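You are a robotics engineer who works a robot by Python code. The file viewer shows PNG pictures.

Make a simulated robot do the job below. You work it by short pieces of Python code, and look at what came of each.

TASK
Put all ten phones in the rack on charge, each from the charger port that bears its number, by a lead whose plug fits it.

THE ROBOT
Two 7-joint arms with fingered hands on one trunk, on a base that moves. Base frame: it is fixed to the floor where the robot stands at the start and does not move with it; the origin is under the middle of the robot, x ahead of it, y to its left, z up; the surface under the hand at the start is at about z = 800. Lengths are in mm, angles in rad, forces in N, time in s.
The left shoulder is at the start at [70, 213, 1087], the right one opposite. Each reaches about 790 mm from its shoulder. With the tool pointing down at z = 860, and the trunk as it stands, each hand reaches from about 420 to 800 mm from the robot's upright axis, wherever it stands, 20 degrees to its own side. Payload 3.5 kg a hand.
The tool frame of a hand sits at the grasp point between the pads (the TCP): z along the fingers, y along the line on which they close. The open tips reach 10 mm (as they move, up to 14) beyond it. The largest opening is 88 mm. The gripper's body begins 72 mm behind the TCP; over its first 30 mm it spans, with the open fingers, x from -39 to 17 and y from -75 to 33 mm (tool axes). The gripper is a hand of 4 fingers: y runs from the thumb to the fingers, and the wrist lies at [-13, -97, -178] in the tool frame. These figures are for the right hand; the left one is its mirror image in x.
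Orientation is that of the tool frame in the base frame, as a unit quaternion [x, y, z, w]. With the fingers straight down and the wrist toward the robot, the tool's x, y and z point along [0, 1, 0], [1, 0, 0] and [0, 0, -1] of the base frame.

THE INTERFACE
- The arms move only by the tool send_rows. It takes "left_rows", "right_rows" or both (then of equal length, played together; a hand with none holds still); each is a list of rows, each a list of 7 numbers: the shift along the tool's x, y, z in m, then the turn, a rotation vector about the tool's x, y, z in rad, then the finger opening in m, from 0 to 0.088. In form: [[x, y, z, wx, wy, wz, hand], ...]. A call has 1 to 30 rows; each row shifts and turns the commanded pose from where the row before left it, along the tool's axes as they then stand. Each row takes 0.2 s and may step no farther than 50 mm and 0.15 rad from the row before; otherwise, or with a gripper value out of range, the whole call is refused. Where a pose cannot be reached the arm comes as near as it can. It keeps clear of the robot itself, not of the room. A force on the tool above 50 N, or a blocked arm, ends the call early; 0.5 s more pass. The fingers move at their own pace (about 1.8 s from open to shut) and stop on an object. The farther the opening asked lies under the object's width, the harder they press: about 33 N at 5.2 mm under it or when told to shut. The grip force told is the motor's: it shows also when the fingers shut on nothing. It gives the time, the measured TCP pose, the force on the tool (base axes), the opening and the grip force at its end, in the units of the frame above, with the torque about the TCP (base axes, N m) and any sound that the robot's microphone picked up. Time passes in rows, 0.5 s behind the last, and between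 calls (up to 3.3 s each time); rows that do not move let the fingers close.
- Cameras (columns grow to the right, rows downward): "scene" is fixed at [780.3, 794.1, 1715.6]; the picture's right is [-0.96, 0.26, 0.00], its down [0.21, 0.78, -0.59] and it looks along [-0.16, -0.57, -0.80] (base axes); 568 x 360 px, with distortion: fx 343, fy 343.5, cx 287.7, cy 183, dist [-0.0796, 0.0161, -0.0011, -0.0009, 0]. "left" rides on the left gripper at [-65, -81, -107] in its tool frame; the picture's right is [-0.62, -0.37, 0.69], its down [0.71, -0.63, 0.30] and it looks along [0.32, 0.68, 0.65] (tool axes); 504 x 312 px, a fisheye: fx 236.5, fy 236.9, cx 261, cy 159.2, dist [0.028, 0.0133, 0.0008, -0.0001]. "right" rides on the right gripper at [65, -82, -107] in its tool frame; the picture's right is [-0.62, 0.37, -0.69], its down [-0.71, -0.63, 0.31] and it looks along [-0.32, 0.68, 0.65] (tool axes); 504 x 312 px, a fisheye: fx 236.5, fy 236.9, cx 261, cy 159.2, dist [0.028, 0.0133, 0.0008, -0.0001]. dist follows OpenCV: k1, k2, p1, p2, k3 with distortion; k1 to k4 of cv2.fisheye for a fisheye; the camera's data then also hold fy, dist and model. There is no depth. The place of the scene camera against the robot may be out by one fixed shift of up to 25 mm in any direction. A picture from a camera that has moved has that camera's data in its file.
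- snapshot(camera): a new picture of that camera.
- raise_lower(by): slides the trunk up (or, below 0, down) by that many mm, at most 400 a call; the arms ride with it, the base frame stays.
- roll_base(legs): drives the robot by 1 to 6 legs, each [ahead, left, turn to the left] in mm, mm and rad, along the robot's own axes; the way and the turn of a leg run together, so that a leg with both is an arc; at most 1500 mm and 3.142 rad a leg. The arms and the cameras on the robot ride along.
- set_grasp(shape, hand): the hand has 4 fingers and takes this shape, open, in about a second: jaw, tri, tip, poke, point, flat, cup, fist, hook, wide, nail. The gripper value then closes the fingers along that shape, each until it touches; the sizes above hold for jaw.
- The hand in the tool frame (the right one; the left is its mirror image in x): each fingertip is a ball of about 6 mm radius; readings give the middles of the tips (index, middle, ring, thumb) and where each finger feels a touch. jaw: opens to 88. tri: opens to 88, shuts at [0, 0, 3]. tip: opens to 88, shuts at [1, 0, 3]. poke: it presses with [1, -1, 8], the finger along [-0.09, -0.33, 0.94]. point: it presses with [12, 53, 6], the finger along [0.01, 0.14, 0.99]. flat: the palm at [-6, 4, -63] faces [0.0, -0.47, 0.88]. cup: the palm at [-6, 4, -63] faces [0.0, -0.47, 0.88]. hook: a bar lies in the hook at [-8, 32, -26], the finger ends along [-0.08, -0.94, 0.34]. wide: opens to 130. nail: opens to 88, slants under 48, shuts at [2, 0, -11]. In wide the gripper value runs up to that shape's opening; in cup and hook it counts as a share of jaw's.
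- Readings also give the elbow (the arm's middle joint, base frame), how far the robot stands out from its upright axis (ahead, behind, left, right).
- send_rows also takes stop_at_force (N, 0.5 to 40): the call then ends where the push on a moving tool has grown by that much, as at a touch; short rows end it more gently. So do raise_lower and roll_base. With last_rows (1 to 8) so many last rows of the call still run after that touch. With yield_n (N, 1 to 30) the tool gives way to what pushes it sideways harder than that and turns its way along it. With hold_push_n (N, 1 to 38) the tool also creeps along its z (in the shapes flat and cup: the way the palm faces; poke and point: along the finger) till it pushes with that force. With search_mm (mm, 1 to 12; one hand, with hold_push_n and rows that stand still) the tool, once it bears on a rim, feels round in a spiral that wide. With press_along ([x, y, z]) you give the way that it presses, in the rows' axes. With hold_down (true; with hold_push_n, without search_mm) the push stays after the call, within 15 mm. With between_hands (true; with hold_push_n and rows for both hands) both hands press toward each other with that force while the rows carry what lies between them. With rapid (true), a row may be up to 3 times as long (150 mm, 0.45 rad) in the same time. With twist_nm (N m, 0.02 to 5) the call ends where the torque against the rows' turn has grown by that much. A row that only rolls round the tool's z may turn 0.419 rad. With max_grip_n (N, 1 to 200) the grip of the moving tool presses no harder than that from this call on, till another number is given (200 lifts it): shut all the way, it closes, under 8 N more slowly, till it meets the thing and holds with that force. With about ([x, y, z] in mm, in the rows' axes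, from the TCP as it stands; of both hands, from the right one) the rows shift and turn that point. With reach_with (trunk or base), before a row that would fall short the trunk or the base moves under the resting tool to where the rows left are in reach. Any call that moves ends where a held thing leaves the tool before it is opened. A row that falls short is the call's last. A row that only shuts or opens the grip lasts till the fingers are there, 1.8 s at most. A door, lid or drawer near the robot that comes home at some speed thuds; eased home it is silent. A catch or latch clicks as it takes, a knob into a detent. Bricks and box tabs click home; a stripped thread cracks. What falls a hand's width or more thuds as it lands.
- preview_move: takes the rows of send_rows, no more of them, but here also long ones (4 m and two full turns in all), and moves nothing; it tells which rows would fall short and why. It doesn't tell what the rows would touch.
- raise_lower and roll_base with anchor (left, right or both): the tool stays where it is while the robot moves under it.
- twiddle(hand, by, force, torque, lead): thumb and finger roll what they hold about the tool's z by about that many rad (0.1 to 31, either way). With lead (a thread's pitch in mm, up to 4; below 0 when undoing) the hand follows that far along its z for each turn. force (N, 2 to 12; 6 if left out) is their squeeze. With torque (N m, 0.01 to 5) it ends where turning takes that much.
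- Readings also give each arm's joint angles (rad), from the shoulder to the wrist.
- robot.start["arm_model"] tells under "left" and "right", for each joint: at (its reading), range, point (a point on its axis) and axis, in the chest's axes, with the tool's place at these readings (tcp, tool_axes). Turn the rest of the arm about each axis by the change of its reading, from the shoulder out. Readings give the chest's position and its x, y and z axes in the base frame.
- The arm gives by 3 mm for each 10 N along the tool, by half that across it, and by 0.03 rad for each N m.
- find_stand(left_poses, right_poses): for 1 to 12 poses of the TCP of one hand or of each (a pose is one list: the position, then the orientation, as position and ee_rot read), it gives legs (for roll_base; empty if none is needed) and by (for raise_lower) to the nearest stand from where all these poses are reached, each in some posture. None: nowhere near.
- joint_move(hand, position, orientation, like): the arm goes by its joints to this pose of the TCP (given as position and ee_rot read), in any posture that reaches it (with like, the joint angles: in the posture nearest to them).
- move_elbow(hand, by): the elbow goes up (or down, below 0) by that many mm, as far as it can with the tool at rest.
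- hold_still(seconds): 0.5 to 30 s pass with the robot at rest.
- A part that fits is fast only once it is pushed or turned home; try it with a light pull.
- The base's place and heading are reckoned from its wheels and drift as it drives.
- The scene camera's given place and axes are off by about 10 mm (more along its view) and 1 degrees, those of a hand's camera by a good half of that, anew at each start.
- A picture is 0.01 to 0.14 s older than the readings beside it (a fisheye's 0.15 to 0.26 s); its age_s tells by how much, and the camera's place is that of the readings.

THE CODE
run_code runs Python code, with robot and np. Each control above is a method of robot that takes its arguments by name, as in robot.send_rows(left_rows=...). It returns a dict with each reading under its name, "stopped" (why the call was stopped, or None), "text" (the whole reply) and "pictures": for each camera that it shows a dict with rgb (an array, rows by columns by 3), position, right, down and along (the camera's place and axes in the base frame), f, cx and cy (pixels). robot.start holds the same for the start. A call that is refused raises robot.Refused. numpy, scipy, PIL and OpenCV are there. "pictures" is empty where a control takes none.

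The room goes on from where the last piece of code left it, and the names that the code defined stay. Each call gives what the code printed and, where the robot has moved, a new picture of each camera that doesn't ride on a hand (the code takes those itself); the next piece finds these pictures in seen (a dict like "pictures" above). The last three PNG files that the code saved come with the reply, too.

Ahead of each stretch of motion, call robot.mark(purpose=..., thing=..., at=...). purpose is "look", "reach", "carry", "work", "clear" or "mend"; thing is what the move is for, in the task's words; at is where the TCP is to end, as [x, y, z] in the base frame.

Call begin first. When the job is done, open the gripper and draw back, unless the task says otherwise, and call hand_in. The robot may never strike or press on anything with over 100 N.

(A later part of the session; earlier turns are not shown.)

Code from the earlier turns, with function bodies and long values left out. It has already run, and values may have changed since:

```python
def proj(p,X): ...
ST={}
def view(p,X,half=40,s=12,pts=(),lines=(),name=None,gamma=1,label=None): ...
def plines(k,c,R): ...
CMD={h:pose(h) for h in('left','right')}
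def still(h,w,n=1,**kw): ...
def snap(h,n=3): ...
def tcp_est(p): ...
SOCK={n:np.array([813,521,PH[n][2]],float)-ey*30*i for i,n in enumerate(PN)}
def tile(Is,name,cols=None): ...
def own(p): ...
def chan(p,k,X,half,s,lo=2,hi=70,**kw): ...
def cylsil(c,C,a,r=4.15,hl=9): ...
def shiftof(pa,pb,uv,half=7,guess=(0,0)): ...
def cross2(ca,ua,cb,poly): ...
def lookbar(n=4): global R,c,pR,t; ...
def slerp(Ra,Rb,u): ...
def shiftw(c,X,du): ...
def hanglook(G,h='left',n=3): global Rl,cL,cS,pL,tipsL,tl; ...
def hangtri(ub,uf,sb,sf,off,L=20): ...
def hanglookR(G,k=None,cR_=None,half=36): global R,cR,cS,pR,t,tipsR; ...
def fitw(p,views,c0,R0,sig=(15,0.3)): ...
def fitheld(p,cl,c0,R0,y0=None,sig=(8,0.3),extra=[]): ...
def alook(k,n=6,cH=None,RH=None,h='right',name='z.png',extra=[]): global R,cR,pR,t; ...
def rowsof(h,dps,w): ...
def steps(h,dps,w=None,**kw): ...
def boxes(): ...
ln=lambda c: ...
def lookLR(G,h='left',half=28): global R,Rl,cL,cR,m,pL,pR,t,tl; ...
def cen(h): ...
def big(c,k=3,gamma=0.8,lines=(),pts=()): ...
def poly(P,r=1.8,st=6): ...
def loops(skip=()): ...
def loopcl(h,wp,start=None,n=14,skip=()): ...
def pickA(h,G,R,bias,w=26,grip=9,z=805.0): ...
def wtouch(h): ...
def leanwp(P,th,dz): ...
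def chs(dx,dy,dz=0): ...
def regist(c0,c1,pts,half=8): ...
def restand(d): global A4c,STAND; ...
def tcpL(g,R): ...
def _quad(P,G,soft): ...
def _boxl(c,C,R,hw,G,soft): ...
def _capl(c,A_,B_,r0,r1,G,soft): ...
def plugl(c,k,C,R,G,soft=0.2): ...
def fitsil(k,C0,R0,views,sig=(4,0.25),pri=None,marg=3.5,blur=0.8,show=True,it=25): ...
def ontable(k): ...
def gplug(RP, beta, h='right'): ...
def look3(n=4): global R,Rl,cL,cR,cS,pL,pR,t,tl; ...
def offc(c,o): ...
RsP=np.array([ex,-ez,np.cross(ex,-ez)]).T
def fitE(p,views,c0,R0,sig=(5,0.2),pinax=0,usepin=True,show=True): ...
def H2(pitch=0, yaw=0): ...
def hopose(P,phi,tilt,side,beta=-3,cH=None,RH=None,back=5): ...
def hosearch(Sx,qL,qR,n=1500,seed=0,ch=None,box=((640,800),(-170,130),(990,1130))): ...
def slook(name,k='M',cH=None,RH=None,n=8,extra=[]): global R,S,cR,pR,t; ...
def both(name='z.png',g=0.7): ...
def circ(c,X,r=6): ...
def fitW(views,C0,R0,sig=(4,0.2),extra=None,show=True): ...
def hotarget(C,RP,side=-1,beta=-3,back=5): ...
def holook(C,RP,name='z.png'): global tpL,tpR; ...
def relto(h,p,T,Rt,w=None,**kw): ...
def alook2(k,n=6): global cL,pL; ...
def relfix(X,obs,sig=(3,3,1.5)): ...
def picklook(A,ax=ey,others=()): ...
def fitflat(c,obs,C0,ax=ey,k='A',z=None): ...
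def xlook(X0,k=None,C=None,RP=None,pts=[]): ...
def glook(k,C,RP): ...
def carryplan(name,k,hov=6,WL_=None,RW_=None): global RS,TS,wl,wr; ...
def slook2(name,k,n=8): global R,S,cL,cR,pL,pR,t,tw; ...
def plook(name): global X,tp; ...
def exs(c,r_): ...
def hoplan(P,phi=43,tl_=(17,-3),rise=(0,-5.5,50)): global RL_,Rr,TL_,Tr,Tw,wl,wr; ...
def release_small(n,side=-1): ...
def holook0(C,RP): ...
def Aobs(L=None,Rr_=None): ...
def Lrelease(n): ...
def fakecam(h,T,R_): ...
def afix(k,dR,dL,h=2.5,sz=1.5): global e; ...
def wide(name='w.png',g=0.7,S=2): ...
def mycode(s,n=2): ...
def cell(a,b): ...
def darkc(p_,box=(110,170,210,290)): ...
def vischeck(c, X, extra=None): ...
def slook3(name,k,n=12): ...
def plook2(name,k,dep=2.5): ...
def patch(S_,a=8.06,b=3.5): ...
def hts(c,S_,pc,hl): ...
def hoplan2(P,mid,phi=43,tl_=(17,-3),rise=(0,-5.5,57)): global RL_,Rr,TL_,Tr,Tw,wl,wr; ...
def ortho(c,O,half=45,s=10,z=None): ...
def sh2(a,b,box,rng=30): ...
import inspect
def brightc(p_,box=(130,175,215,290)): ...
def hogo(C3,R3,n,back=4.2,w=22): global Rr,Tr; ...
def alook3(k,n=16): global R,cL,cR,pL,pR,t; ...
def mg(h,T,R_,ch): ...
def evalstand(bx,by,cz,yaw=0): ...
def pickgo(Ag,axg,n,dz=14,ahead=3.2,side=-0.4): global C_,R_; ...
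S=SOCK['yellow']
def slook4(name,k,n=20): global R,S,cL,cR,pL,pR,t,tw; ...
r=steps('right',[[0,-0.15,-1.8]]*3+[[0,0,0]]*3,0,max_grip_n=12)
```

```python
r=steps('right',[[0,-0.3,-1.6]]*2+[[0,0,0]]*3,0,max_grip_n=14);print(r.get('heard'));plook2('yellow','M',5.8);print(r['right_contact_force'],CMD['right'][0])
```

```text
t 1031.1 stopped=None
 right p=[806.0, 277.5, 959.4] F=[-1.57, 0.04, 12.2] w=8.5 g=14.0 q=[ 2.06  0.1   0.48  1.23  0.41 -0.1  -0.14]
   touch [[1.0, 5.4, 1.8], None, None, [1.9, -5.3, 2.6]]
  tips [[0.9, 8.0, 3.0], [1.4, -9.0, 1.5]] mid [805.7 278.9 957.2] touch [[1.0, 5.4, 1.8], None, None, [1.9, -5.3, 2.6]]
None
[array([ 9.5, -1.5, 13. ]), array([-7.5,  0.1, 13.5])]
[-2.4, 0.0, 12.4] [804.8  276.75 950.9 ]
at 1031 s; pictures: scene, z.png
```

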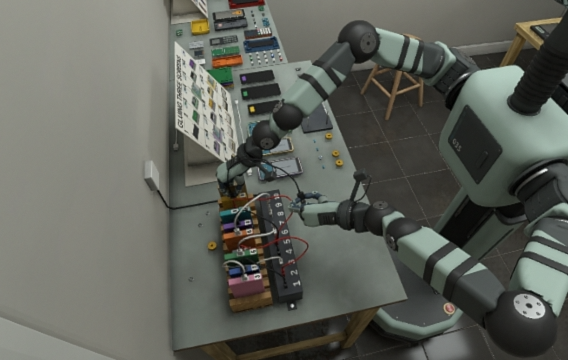

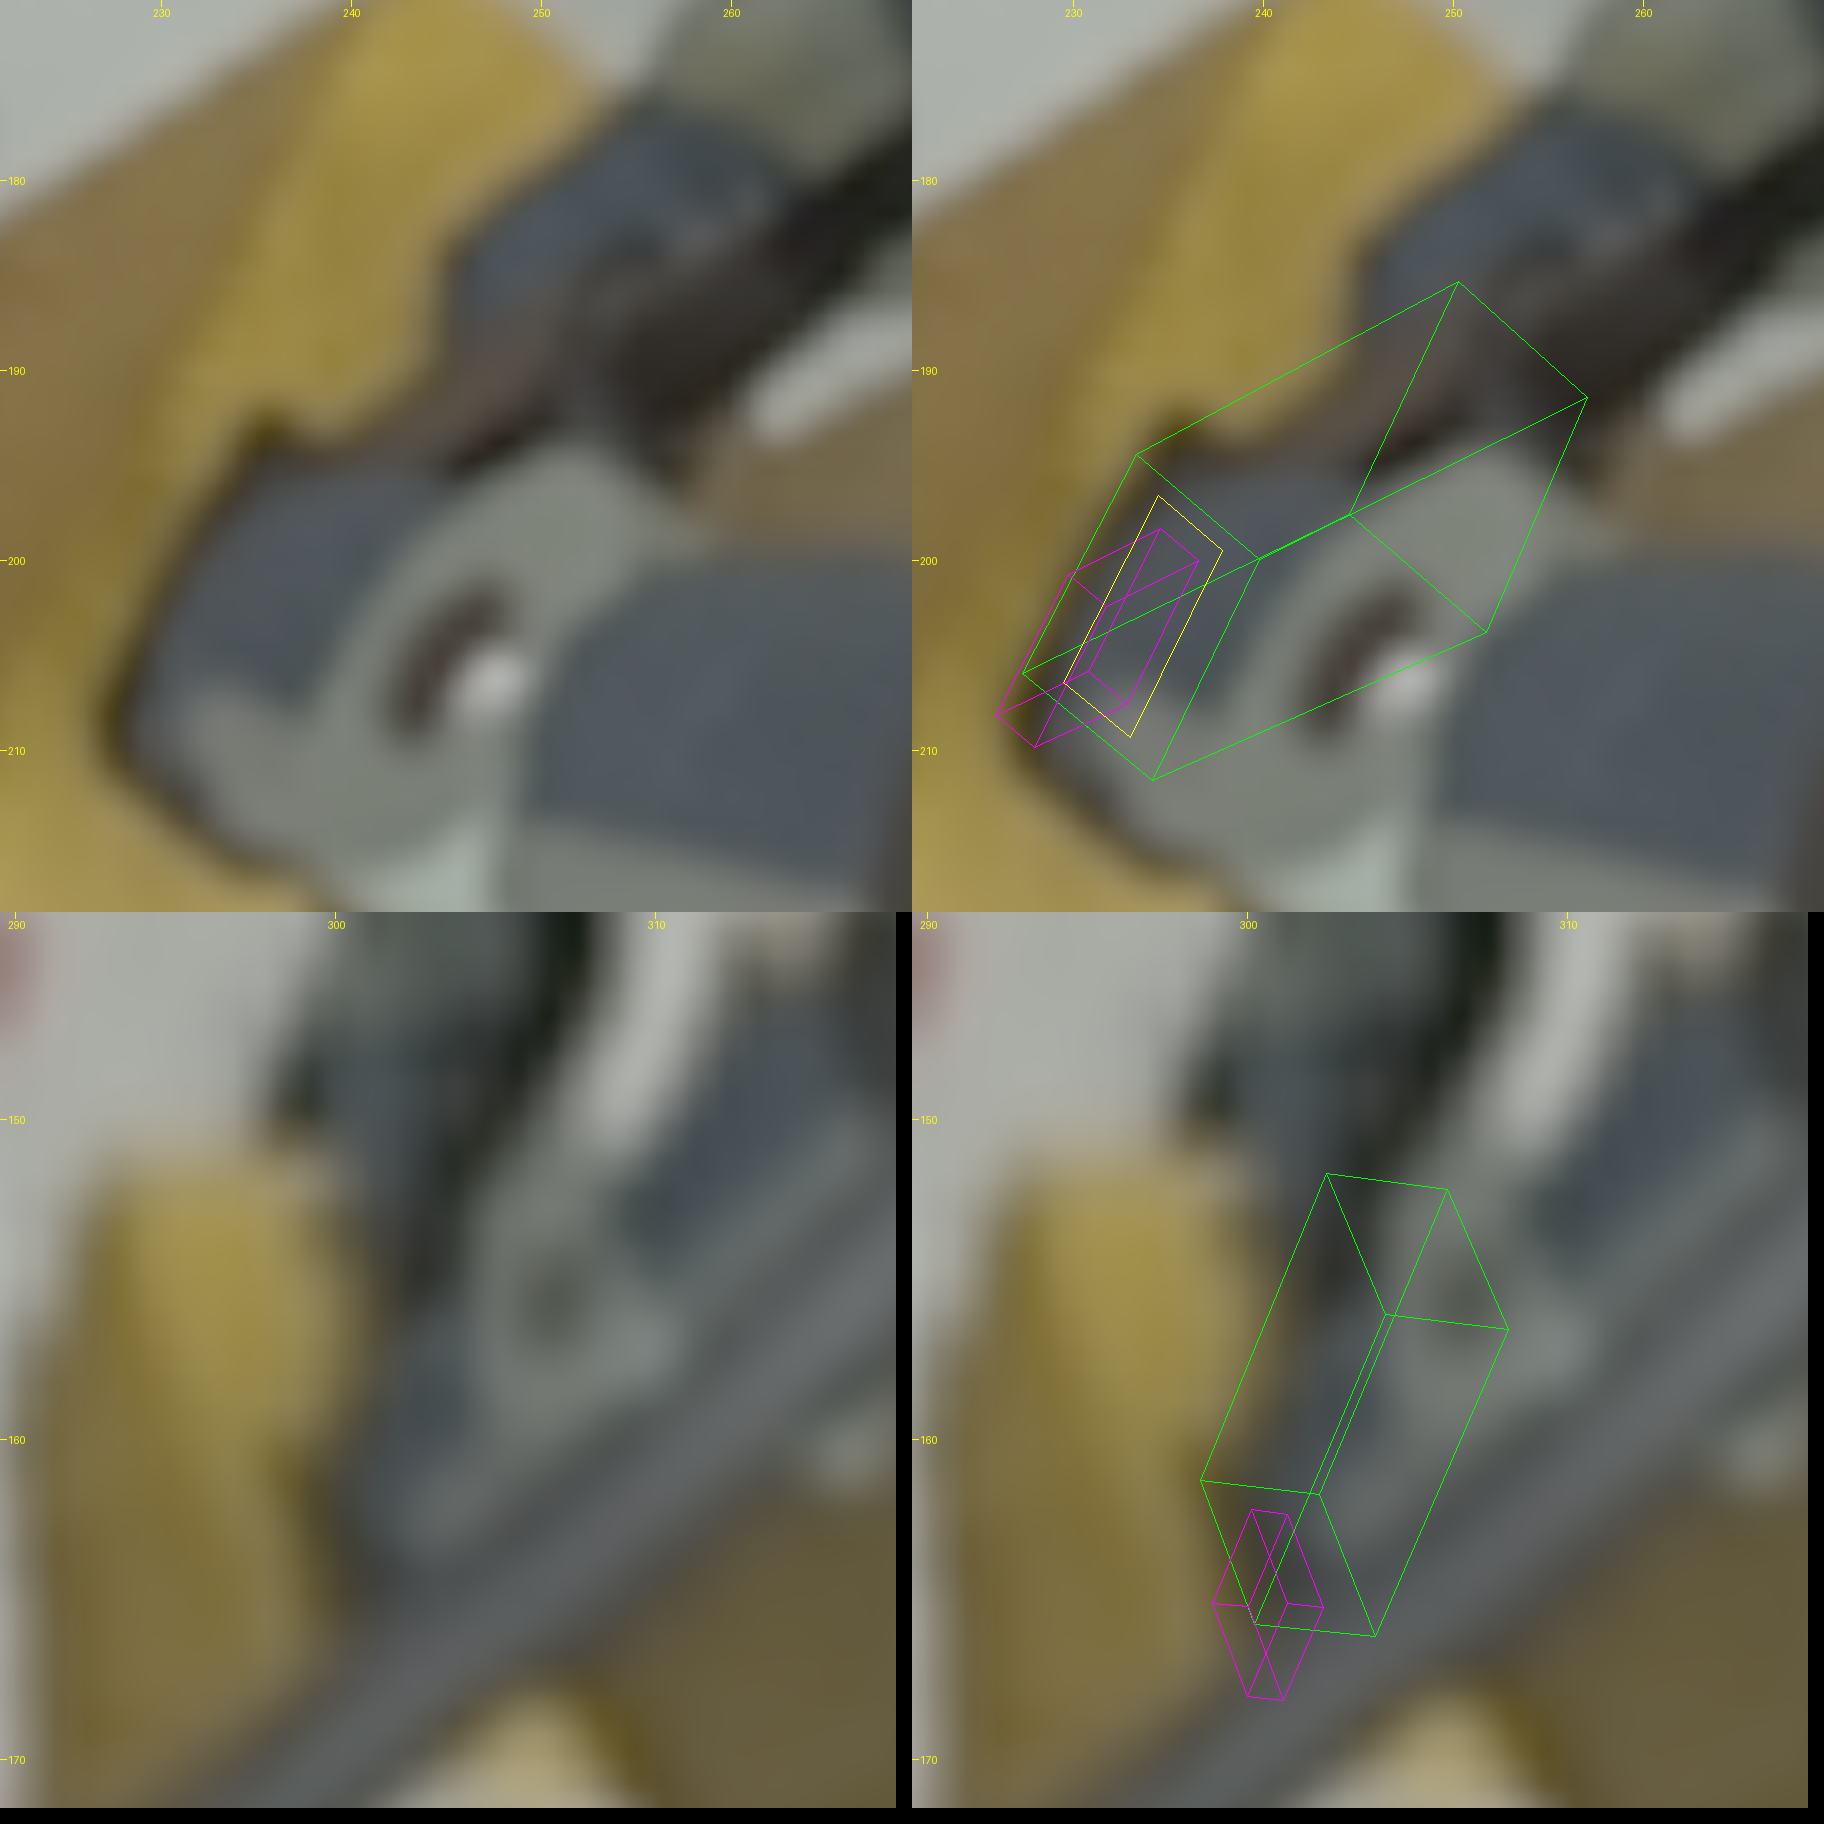

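```python
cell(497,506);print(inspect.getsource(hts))
pL=snap('left',24);cL=own(pL);pR=snap('right',30);cR=own(pR);t,R=tcp_est(pR)
Sp=SOCK['purple']
tile([chan(cR,(.3,.6,.1),(247,194),20,23,lo=1,hi=60),view(cR,(247,194),20,23,gamma=0.45,lines=plines('M',S+[0,0,9.2],RsP)+[patch(S)]),chan(cR,(.3,.6,.1),Sp+[0,0,9],20,23,lo=1,hi=60),view(cR,Sp+[0,0,9],20,23,gamma=0.45,lines=plines('M',Sp+[0,0,9.2],RsP)+[patch(Sp)])],'z.png',2)
```

```text
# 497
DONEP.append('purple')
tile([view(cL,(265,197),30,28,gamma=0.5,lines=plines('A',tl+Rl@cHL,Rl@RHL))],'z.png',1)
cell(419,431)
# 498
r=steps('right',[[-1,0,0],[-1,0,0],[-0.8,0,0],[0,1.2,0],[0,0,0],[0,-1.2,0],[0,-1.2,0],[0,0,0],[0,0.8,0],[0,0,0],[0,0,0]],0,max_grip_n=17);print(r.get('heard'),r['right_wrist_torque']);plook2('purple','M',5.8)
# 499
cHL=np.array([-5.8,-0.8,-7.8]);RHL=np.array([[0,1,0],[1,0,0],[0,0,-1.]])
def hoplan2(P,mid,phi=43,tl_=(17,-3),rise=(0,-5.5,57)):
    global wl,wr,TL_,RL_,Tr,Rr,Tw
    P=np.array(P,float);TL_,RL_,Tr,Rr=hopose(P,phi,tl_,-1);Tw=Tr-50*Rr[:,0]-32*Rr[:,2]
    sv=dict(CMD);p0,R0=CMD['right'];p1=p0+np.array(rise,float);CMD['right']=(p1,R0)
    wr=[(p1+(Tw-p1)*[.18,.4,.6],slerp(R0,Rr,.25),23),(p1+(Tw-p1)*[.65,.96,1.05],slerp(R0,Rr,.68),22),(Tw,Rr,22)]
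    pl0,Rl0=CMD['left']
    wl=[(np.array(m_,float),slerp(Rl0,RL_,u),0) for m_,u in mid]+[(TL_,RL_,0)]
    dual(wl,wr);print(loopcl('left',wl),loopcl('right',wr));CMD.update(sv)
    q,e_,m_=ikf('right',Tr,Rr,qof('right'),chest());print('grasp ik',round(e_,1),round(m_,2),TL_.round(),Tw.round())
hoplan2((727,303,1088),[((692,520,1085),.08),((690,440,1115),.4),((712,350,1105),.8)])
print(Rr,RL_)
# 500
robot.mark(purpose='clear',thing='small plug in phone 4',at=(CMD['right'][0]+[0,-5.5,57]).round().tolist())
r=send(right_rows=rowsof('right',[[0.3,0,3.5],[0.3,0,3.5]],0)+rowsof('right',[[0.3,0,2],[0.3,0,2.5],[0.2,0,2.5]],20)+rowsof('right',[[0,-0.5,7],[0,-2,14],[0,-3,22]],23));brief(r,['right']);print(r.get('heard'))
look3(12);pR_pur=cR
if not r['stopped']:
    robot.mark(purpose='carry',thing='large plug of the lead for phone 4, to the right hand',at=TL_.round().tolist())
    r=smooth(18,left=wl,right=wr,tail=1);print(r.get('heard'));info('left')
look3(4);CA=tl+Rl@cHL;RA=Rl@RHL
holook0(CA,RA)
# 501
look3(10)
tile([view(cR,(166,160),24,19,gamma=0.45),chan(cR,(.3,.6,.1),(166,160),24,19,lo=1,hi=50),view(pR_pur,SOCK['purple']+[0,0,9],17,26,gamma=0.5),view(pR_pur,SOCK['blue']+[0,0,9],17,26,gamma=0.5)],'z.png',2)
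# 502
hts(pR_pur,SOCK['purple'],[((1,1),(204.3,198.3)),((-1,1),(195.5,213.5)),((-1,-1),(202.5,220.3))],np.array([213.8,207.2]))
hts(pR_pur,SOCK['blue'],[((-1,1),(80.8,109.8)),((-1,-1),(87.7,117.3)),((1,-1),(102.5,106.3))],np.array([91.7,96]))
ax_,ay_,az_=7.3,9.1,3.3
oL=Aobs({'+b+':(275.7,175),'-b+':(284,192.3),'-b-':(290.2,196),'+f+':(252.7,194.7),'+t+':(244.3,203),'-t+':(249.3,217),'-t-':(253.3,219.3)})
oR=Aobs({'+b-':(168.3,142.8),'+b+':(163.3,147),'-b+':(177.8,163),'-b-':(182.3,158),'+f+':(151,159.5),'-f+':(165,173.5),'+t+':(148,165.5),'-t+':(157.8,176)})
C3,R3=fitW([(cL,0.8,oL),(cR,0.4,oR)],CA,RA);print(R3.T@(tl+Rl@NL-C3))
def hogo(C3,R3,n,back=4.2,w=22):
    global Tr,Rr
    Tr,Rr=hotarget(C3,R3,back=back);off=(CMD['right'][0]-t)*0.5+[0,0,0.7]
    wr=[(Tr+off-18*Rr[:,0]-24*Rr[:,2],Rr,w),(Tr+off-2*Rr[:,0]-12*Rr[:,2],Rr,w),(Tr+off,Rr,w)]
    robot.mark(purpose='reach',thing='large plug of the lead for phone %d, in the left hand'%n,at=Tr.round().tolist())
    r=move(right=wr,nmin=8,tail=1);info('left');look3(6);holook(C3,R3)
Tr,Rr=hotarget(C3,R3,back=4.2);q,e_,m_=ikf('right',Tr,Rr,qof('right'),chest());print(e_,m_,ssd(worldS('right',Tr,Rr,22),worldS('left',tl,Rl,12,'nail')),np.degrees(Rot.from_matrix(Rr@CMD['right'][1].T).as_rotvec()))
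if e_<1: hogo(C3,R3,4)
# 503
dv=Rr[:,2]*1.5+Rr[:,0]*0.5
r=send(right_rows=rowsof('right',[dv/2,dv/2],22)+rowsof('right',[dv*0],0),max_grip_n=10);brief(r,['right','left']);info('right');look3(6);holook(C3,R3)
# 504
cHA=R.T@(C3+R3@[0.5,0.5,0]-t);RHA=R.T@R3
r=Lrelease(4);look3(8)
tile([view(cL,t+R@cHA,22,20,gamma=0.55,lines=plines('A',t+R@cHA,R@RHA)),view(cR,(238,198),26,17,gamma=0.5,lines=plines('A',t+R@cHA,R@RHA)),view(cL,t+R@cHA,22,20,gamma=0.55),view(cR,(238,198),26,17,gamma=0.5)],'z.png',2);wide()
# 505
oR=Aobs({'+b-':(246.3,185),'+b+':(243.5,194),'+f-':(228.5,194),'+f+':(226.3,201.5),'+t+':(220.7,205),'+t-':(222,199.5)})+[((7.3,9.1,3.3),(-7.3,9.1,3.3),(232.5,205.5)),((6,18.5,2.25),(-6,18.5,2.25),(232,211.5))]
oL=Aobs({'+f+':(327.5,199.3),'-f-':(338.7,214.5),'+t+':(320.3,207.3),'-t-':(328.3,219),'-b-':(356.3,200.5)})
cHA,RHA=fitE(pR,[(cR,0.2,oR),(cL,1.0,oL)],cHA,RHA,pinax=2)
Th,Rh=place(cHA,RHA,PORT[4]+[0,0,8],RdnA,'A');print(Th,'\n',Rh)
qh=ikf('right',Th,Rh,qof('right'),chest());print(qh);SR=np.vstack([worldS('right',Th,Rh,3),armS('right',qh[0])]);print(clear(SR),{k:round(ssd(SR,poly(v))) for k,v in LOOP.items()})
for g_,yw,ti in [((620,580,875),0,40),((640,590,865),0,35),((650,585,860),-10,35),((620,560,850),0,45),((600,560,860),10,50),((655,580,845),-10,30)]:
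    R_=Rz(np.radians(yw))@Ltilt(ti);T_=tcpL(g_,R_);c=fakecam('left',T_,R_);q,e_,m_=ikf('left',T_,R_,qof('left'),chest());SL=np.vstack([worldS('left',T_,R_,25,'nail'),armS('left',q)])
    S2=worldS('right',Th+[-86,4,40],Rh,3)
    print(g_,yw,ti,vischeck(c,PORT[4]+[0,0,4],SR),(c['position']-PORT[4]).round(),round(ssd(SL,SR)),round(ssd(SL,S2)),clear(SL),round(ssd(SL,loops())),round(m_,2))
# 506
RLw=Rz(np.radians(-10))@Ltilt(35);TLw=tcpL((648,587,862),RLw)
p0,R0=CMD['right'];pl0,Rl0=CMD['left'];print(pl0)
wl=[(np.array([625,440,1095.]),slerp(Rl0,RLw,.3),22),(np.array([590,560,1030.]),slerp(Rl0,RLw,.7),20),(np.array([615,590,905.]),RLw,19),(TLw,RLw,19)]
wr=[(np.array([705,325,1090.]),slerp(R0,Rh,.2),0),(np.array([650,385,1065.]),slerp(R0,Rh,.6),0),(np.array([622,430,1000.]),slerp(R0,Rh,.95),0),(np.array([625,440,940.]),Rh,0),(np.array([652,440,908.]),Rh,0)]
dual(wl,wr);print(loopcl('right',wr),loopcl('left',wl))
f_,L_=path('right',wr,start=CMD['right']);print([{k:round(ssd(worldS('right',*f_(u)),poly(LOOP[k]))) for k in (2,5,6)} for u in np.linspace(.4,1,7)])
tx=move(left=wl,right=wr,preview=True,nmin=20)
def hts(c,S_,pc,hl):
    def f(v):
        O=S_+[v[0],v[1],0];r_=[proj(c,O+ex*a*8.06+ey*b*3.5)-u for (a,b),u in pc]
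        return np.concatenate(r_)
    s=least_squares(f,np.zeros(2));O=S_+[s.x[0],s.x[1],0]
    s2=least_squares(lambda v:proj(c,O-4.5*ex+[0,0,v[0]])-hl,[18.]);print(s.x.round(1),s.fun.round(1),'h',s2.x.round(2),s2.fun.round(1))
at 1031 s; pictures: z.png
```

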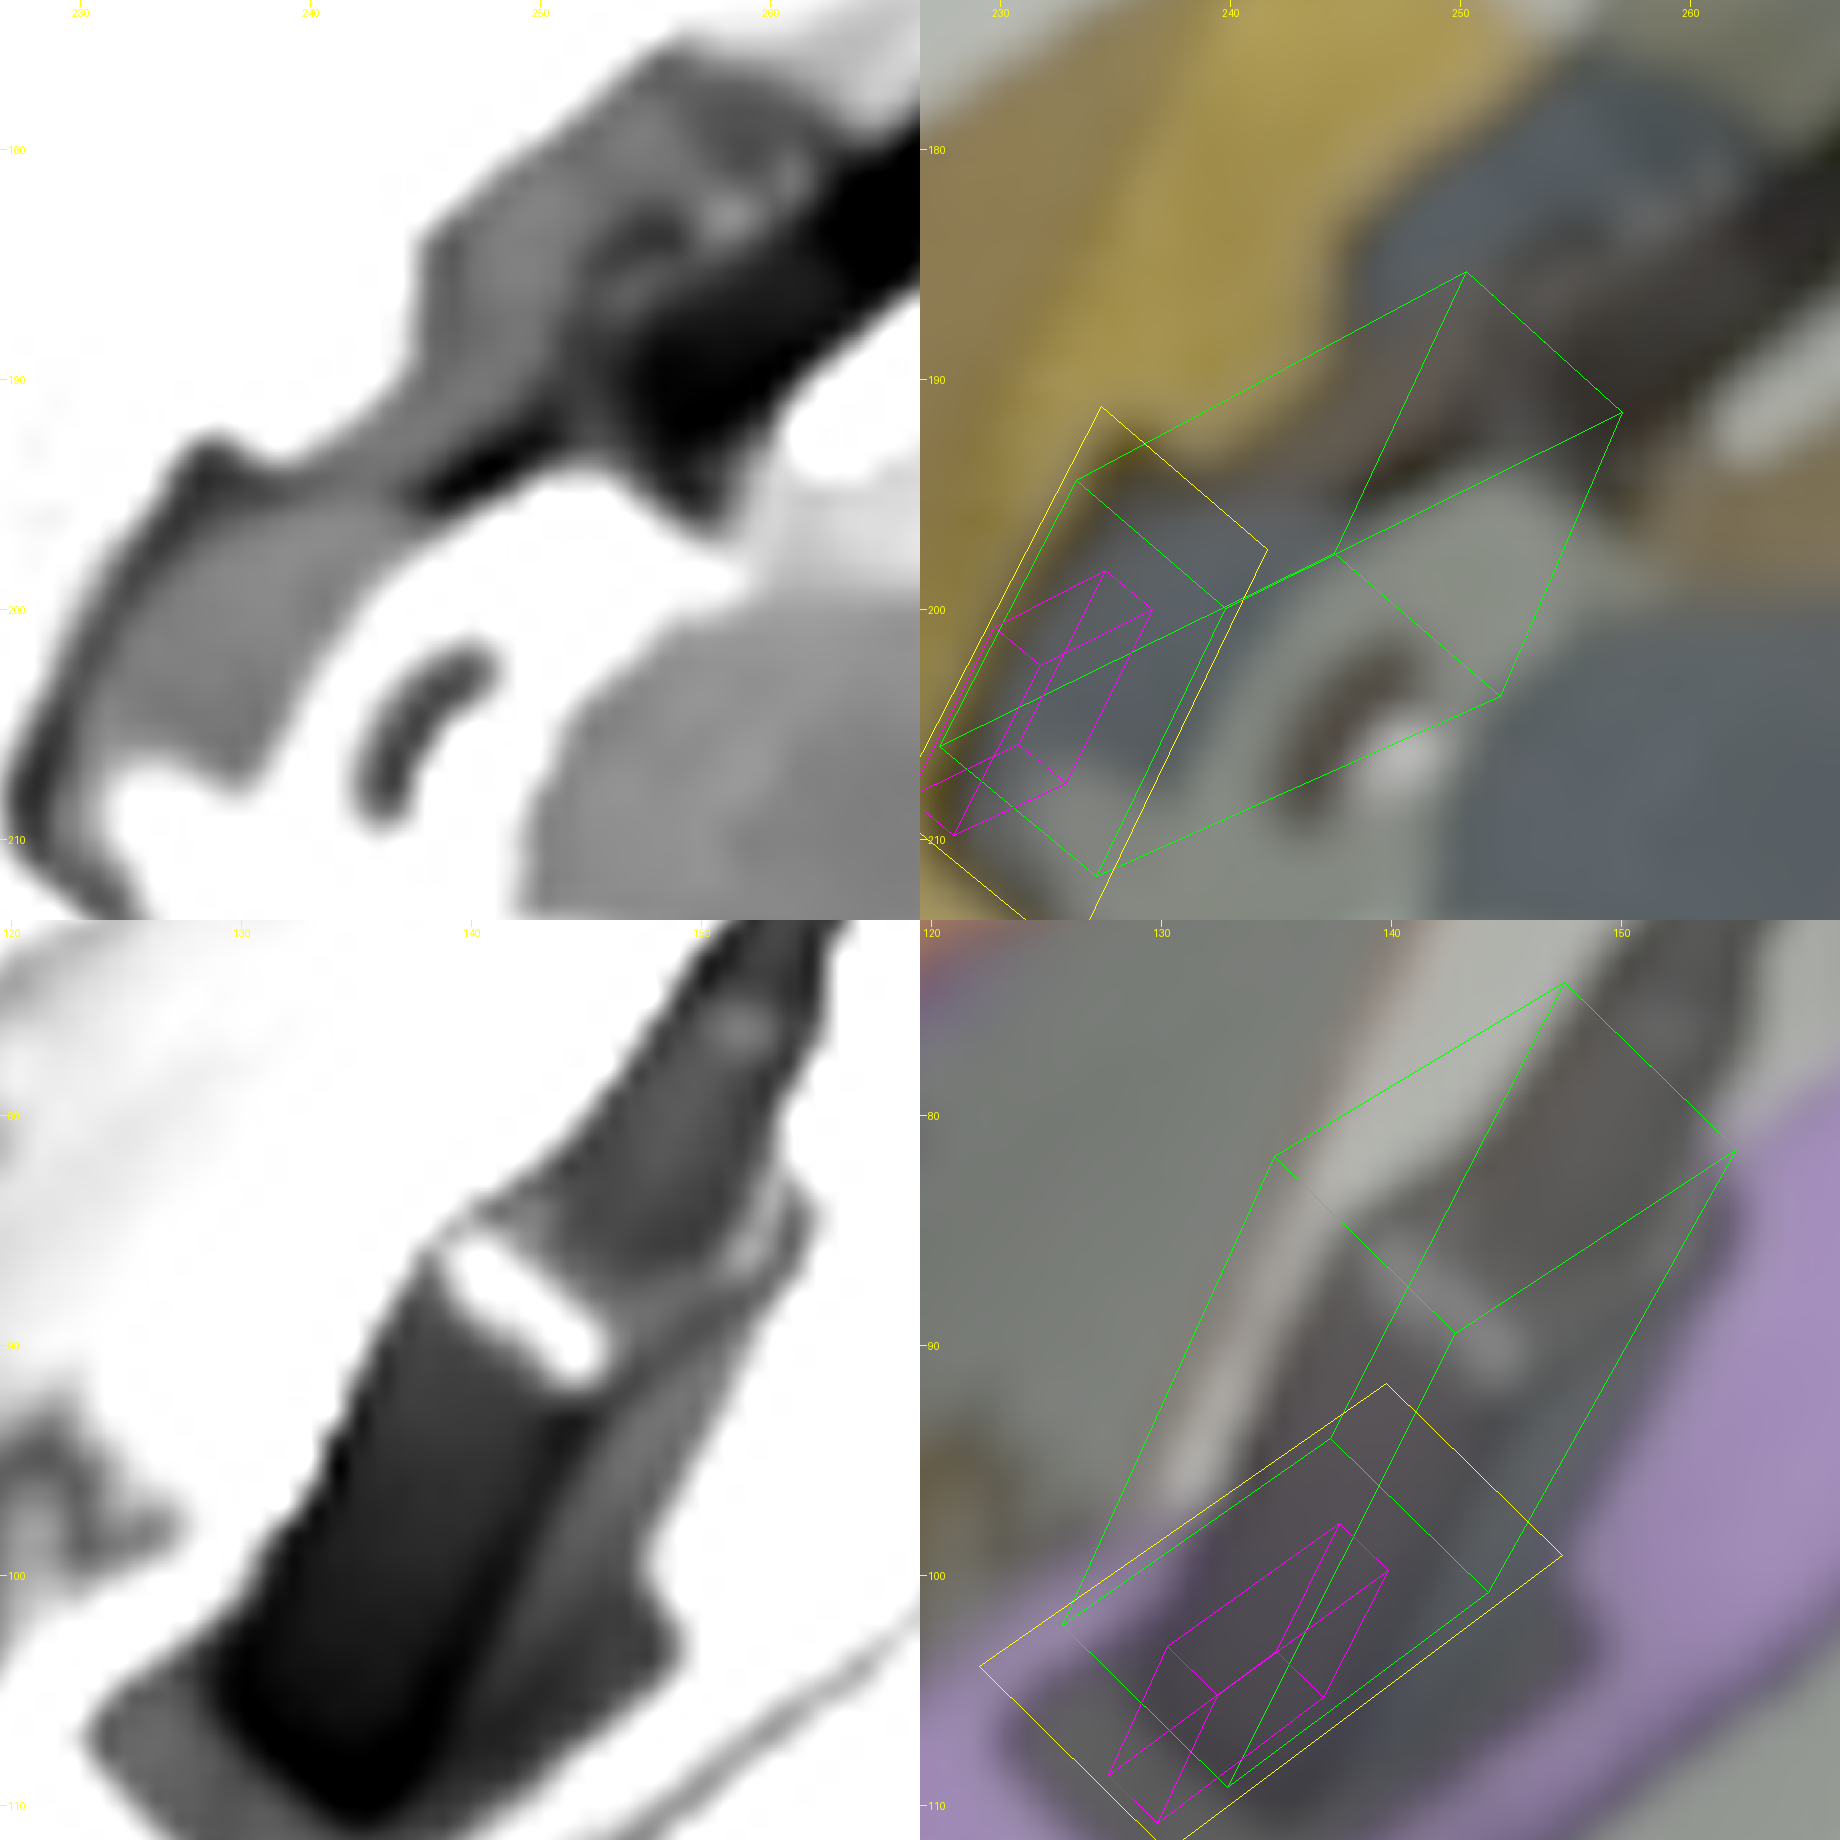

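```python
r=steps('right',[[-0.3,0.2,2.4],[-0.3,0.2,2.2],[-0.2,0.2,2.0]]+[[0,0,0]]*4,0,max_grip_n=14);print(r.get('heard'));print(r['right_contact_force'],r['right_wrist_torque'],CMD['right'][0])
def ylook(n=26):
    global pL,cL,pR,cR,t,R
    pL=snap('left',n);cL=own(pL);pR=snap('right',n);cR=own(pR);t,R=tcp_est(pR);up=plines('M',S+[0,0,9.2],RsP)+[patch(S)]
    tile([chan(cR,(.3,.6,.1),(243,197),22,21,lo=1,hi=70),view(cR,(243,197),22,21,gamma=0.45,lines=up),chan(cL,(.3,.6,.1),S+[0,0,10],12,38,lo=1,hi=75),view(cL,S+[0,0,10],12,38,gamma=0.45,lines=up)],'z.png',2)
    print([(t+R@np.array(ST['right_fingertips'][i])-S).round(1) for i in(0,3)],[proj(cR,p).round(1) for p in patch(S)[0][:4]],proj(cR,S+[5.2,3,18.2]).round(1))
ylook()
```

```text
t 1032.6 stopped=None
 right p=[806.6, 277.4, 960.9] F=[-0.59, 0.44, 5.21] w=8.3 g=14.0 q=[ 2.07  0.1   0.48  1.23  0.41 -0.1  -0.14]
   touch [[1.2, 5.7, 2.9], None, None, [0.8, -5.5, 2.3]]
  tips [[0.9, 8.0, 3.0], [0.6, -7.8, 1.8]] mid [806.9 278.4 958.6] touch [[1.2, 5.7, 2.9], None, None, [0.8, -5.5, 2.3]]
None
[-0.8, -0.3, 4.3] [0.01, 0.05, -0.04] [804.   277.35 957.5 ]
[array([ 9.4, -1.8, 13.9]), array([-6.4, -1. , 14.1])] [array([233.4, 191.2]), array([240.6, 197.5]), array([232.1, 215.1]), array([224.3, 208.8])] [248.7 185.8]
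at 1033 s; pictures: scene, z.png
```

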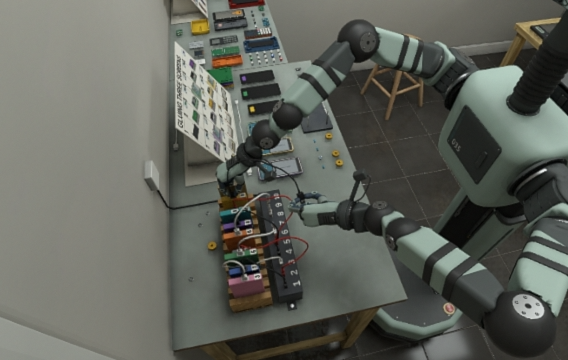

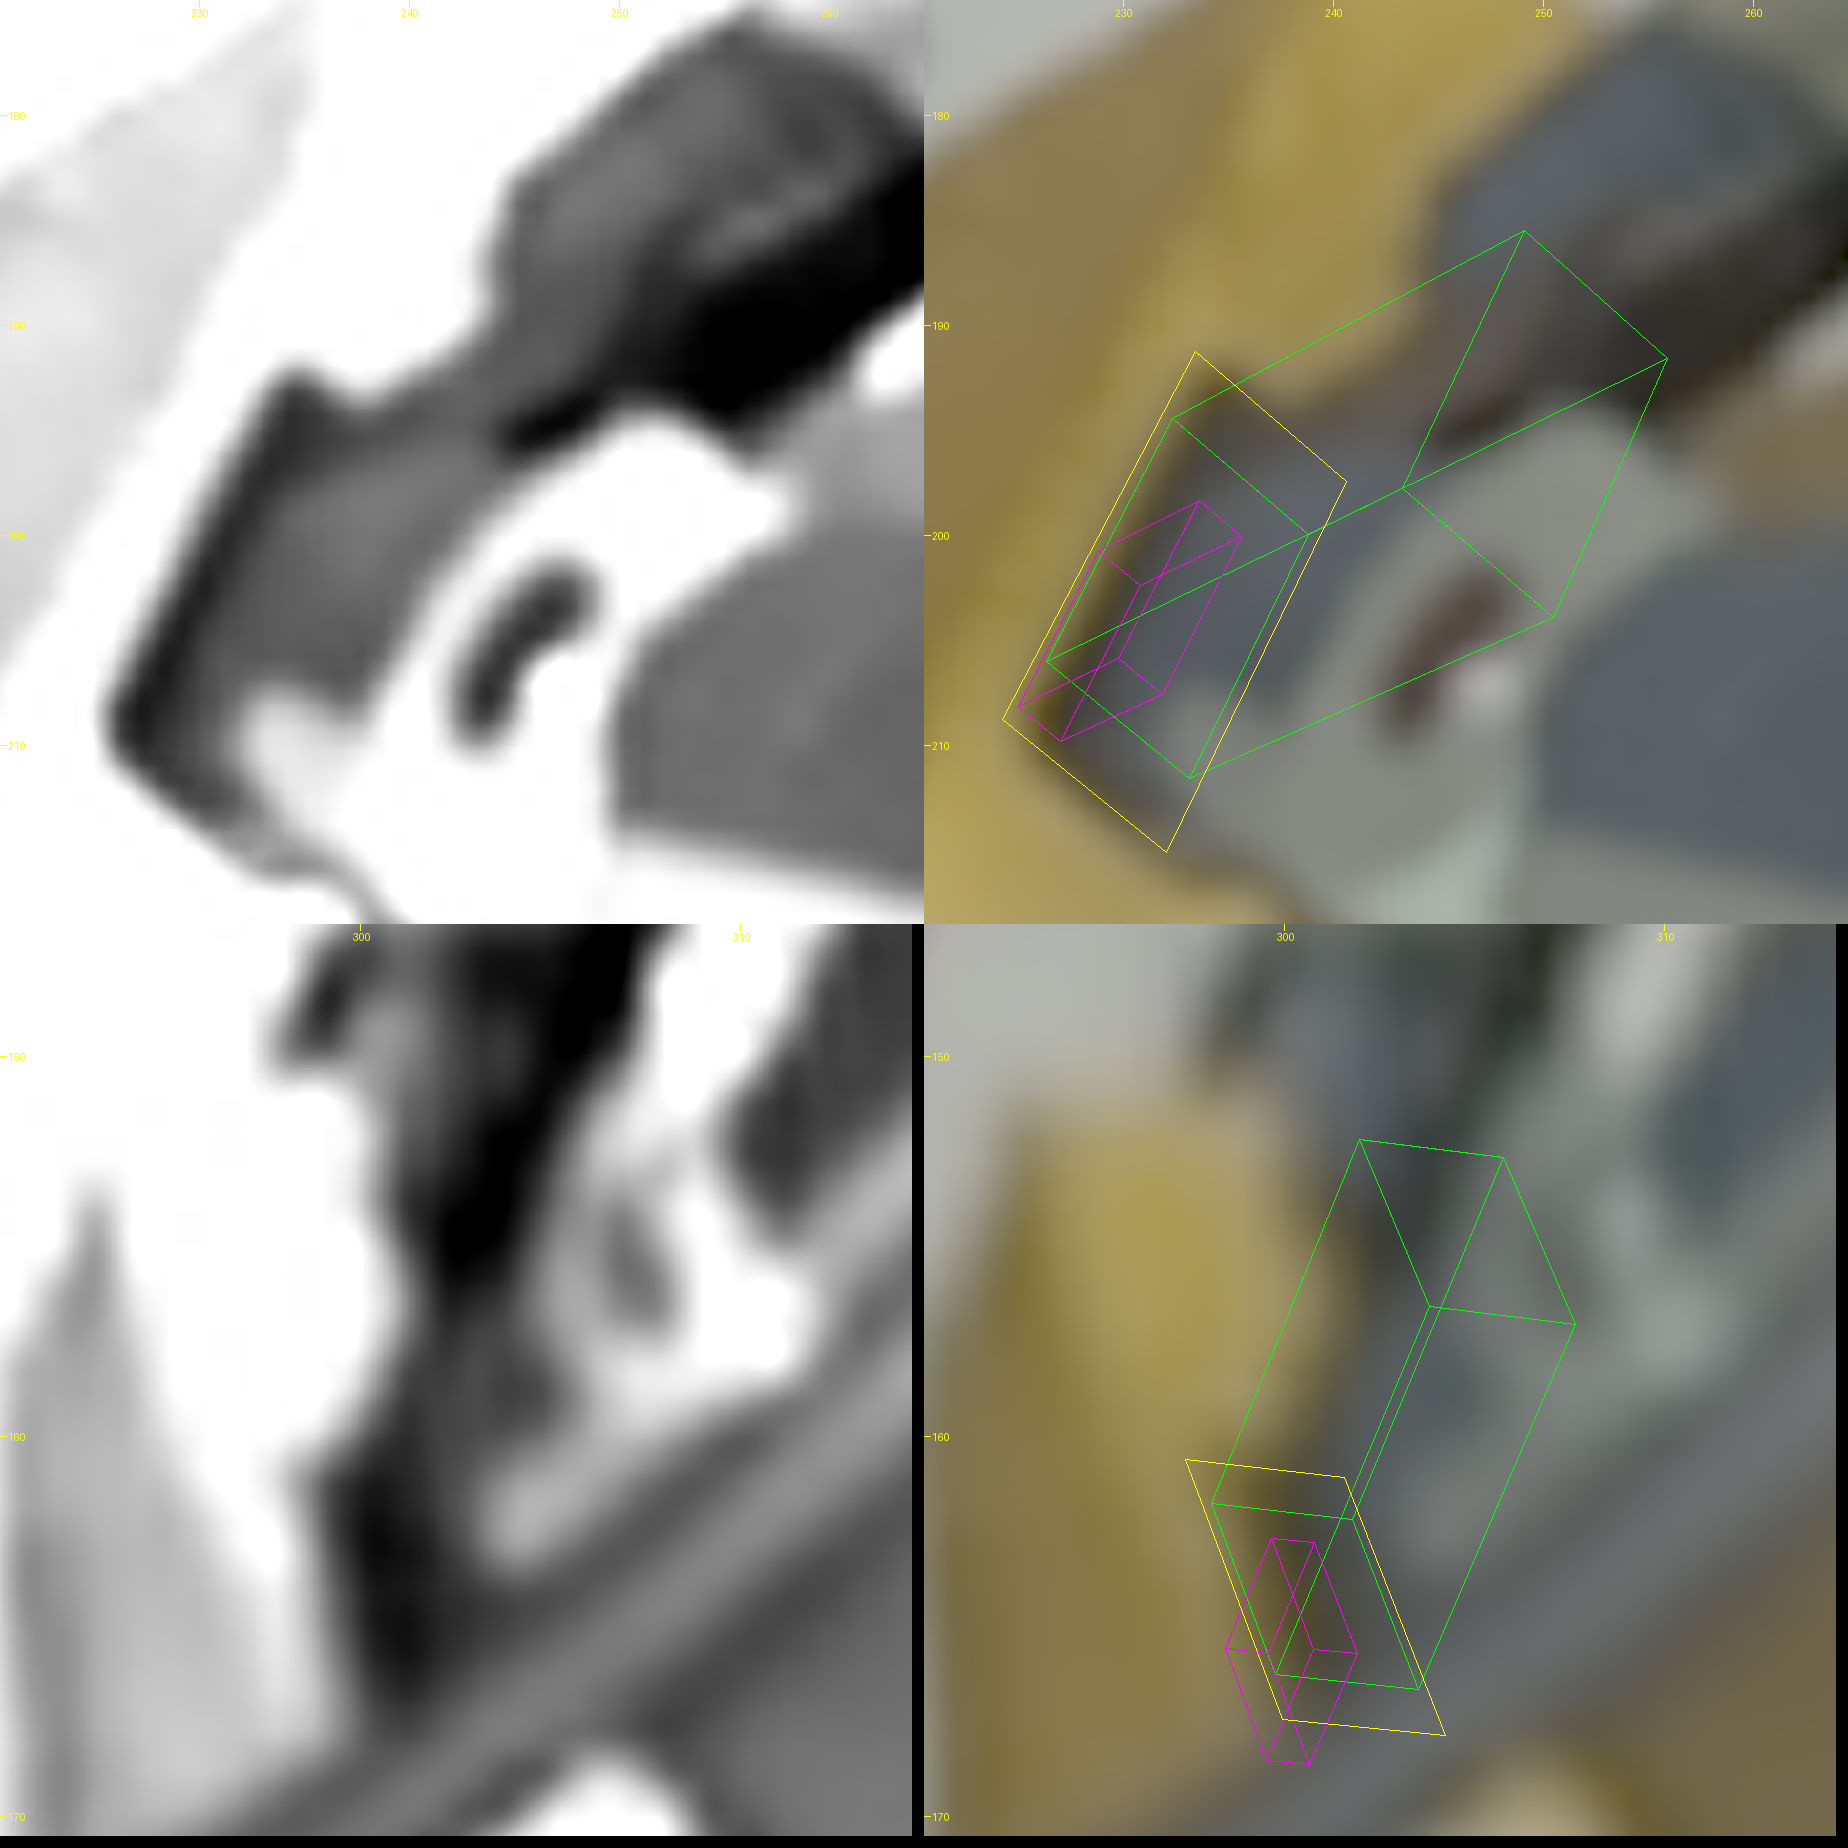

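```python
r=steps('right',[[-0.7,0,-2],[-0.7,-0.8,-2],[-0.2,-1.0,-1],[0,1.8,-0.3],[0,1.8,-0.3],[0,-1.8,-0.3],[0,0,0],[0,0,0]],0,max_grip_n=16);print(r.get('heard'));print(r['right_contact_force'],r['right_wrist_torque'],CMD['right'][0]);ylook()
```

```text
t 1034.3 stopped=None
 right p=[804.9, 276.9, 957.9] F=[1.26, -0.25, 7.02] w=9.0 g=15.8 q=[ 2.07  0.11  0.48  1.25  0.41 -0.08 -0.14]
   touch [[0.9, 5.4, 2.1], None, None, [0.3, -5.3, 1.9]]
 heard: snap
  tips [[0.9, 8.0, 3.0], [0.6, -7.8, 1.8]] mid [805.2 277.9 955.6] touch [[0.9, 5.4, 2.1], None, None, [0.3, -5.3, 1.9]]
snap
[2.3, -0.4, 6.4] [0.02, -0.03, 0.04] [802.4  277.35 951.6 ]
[array([ 8. , -2.3, 11.2]), array([-7.8, -1.5, 11.3])] [array([235.8, 188.2]), array([243. , 194.5]), array([234.6, 212.1]), array([226.8, 205.7])] [251.5 182.3]
at 1034 s; pictures: scene, z.png
```

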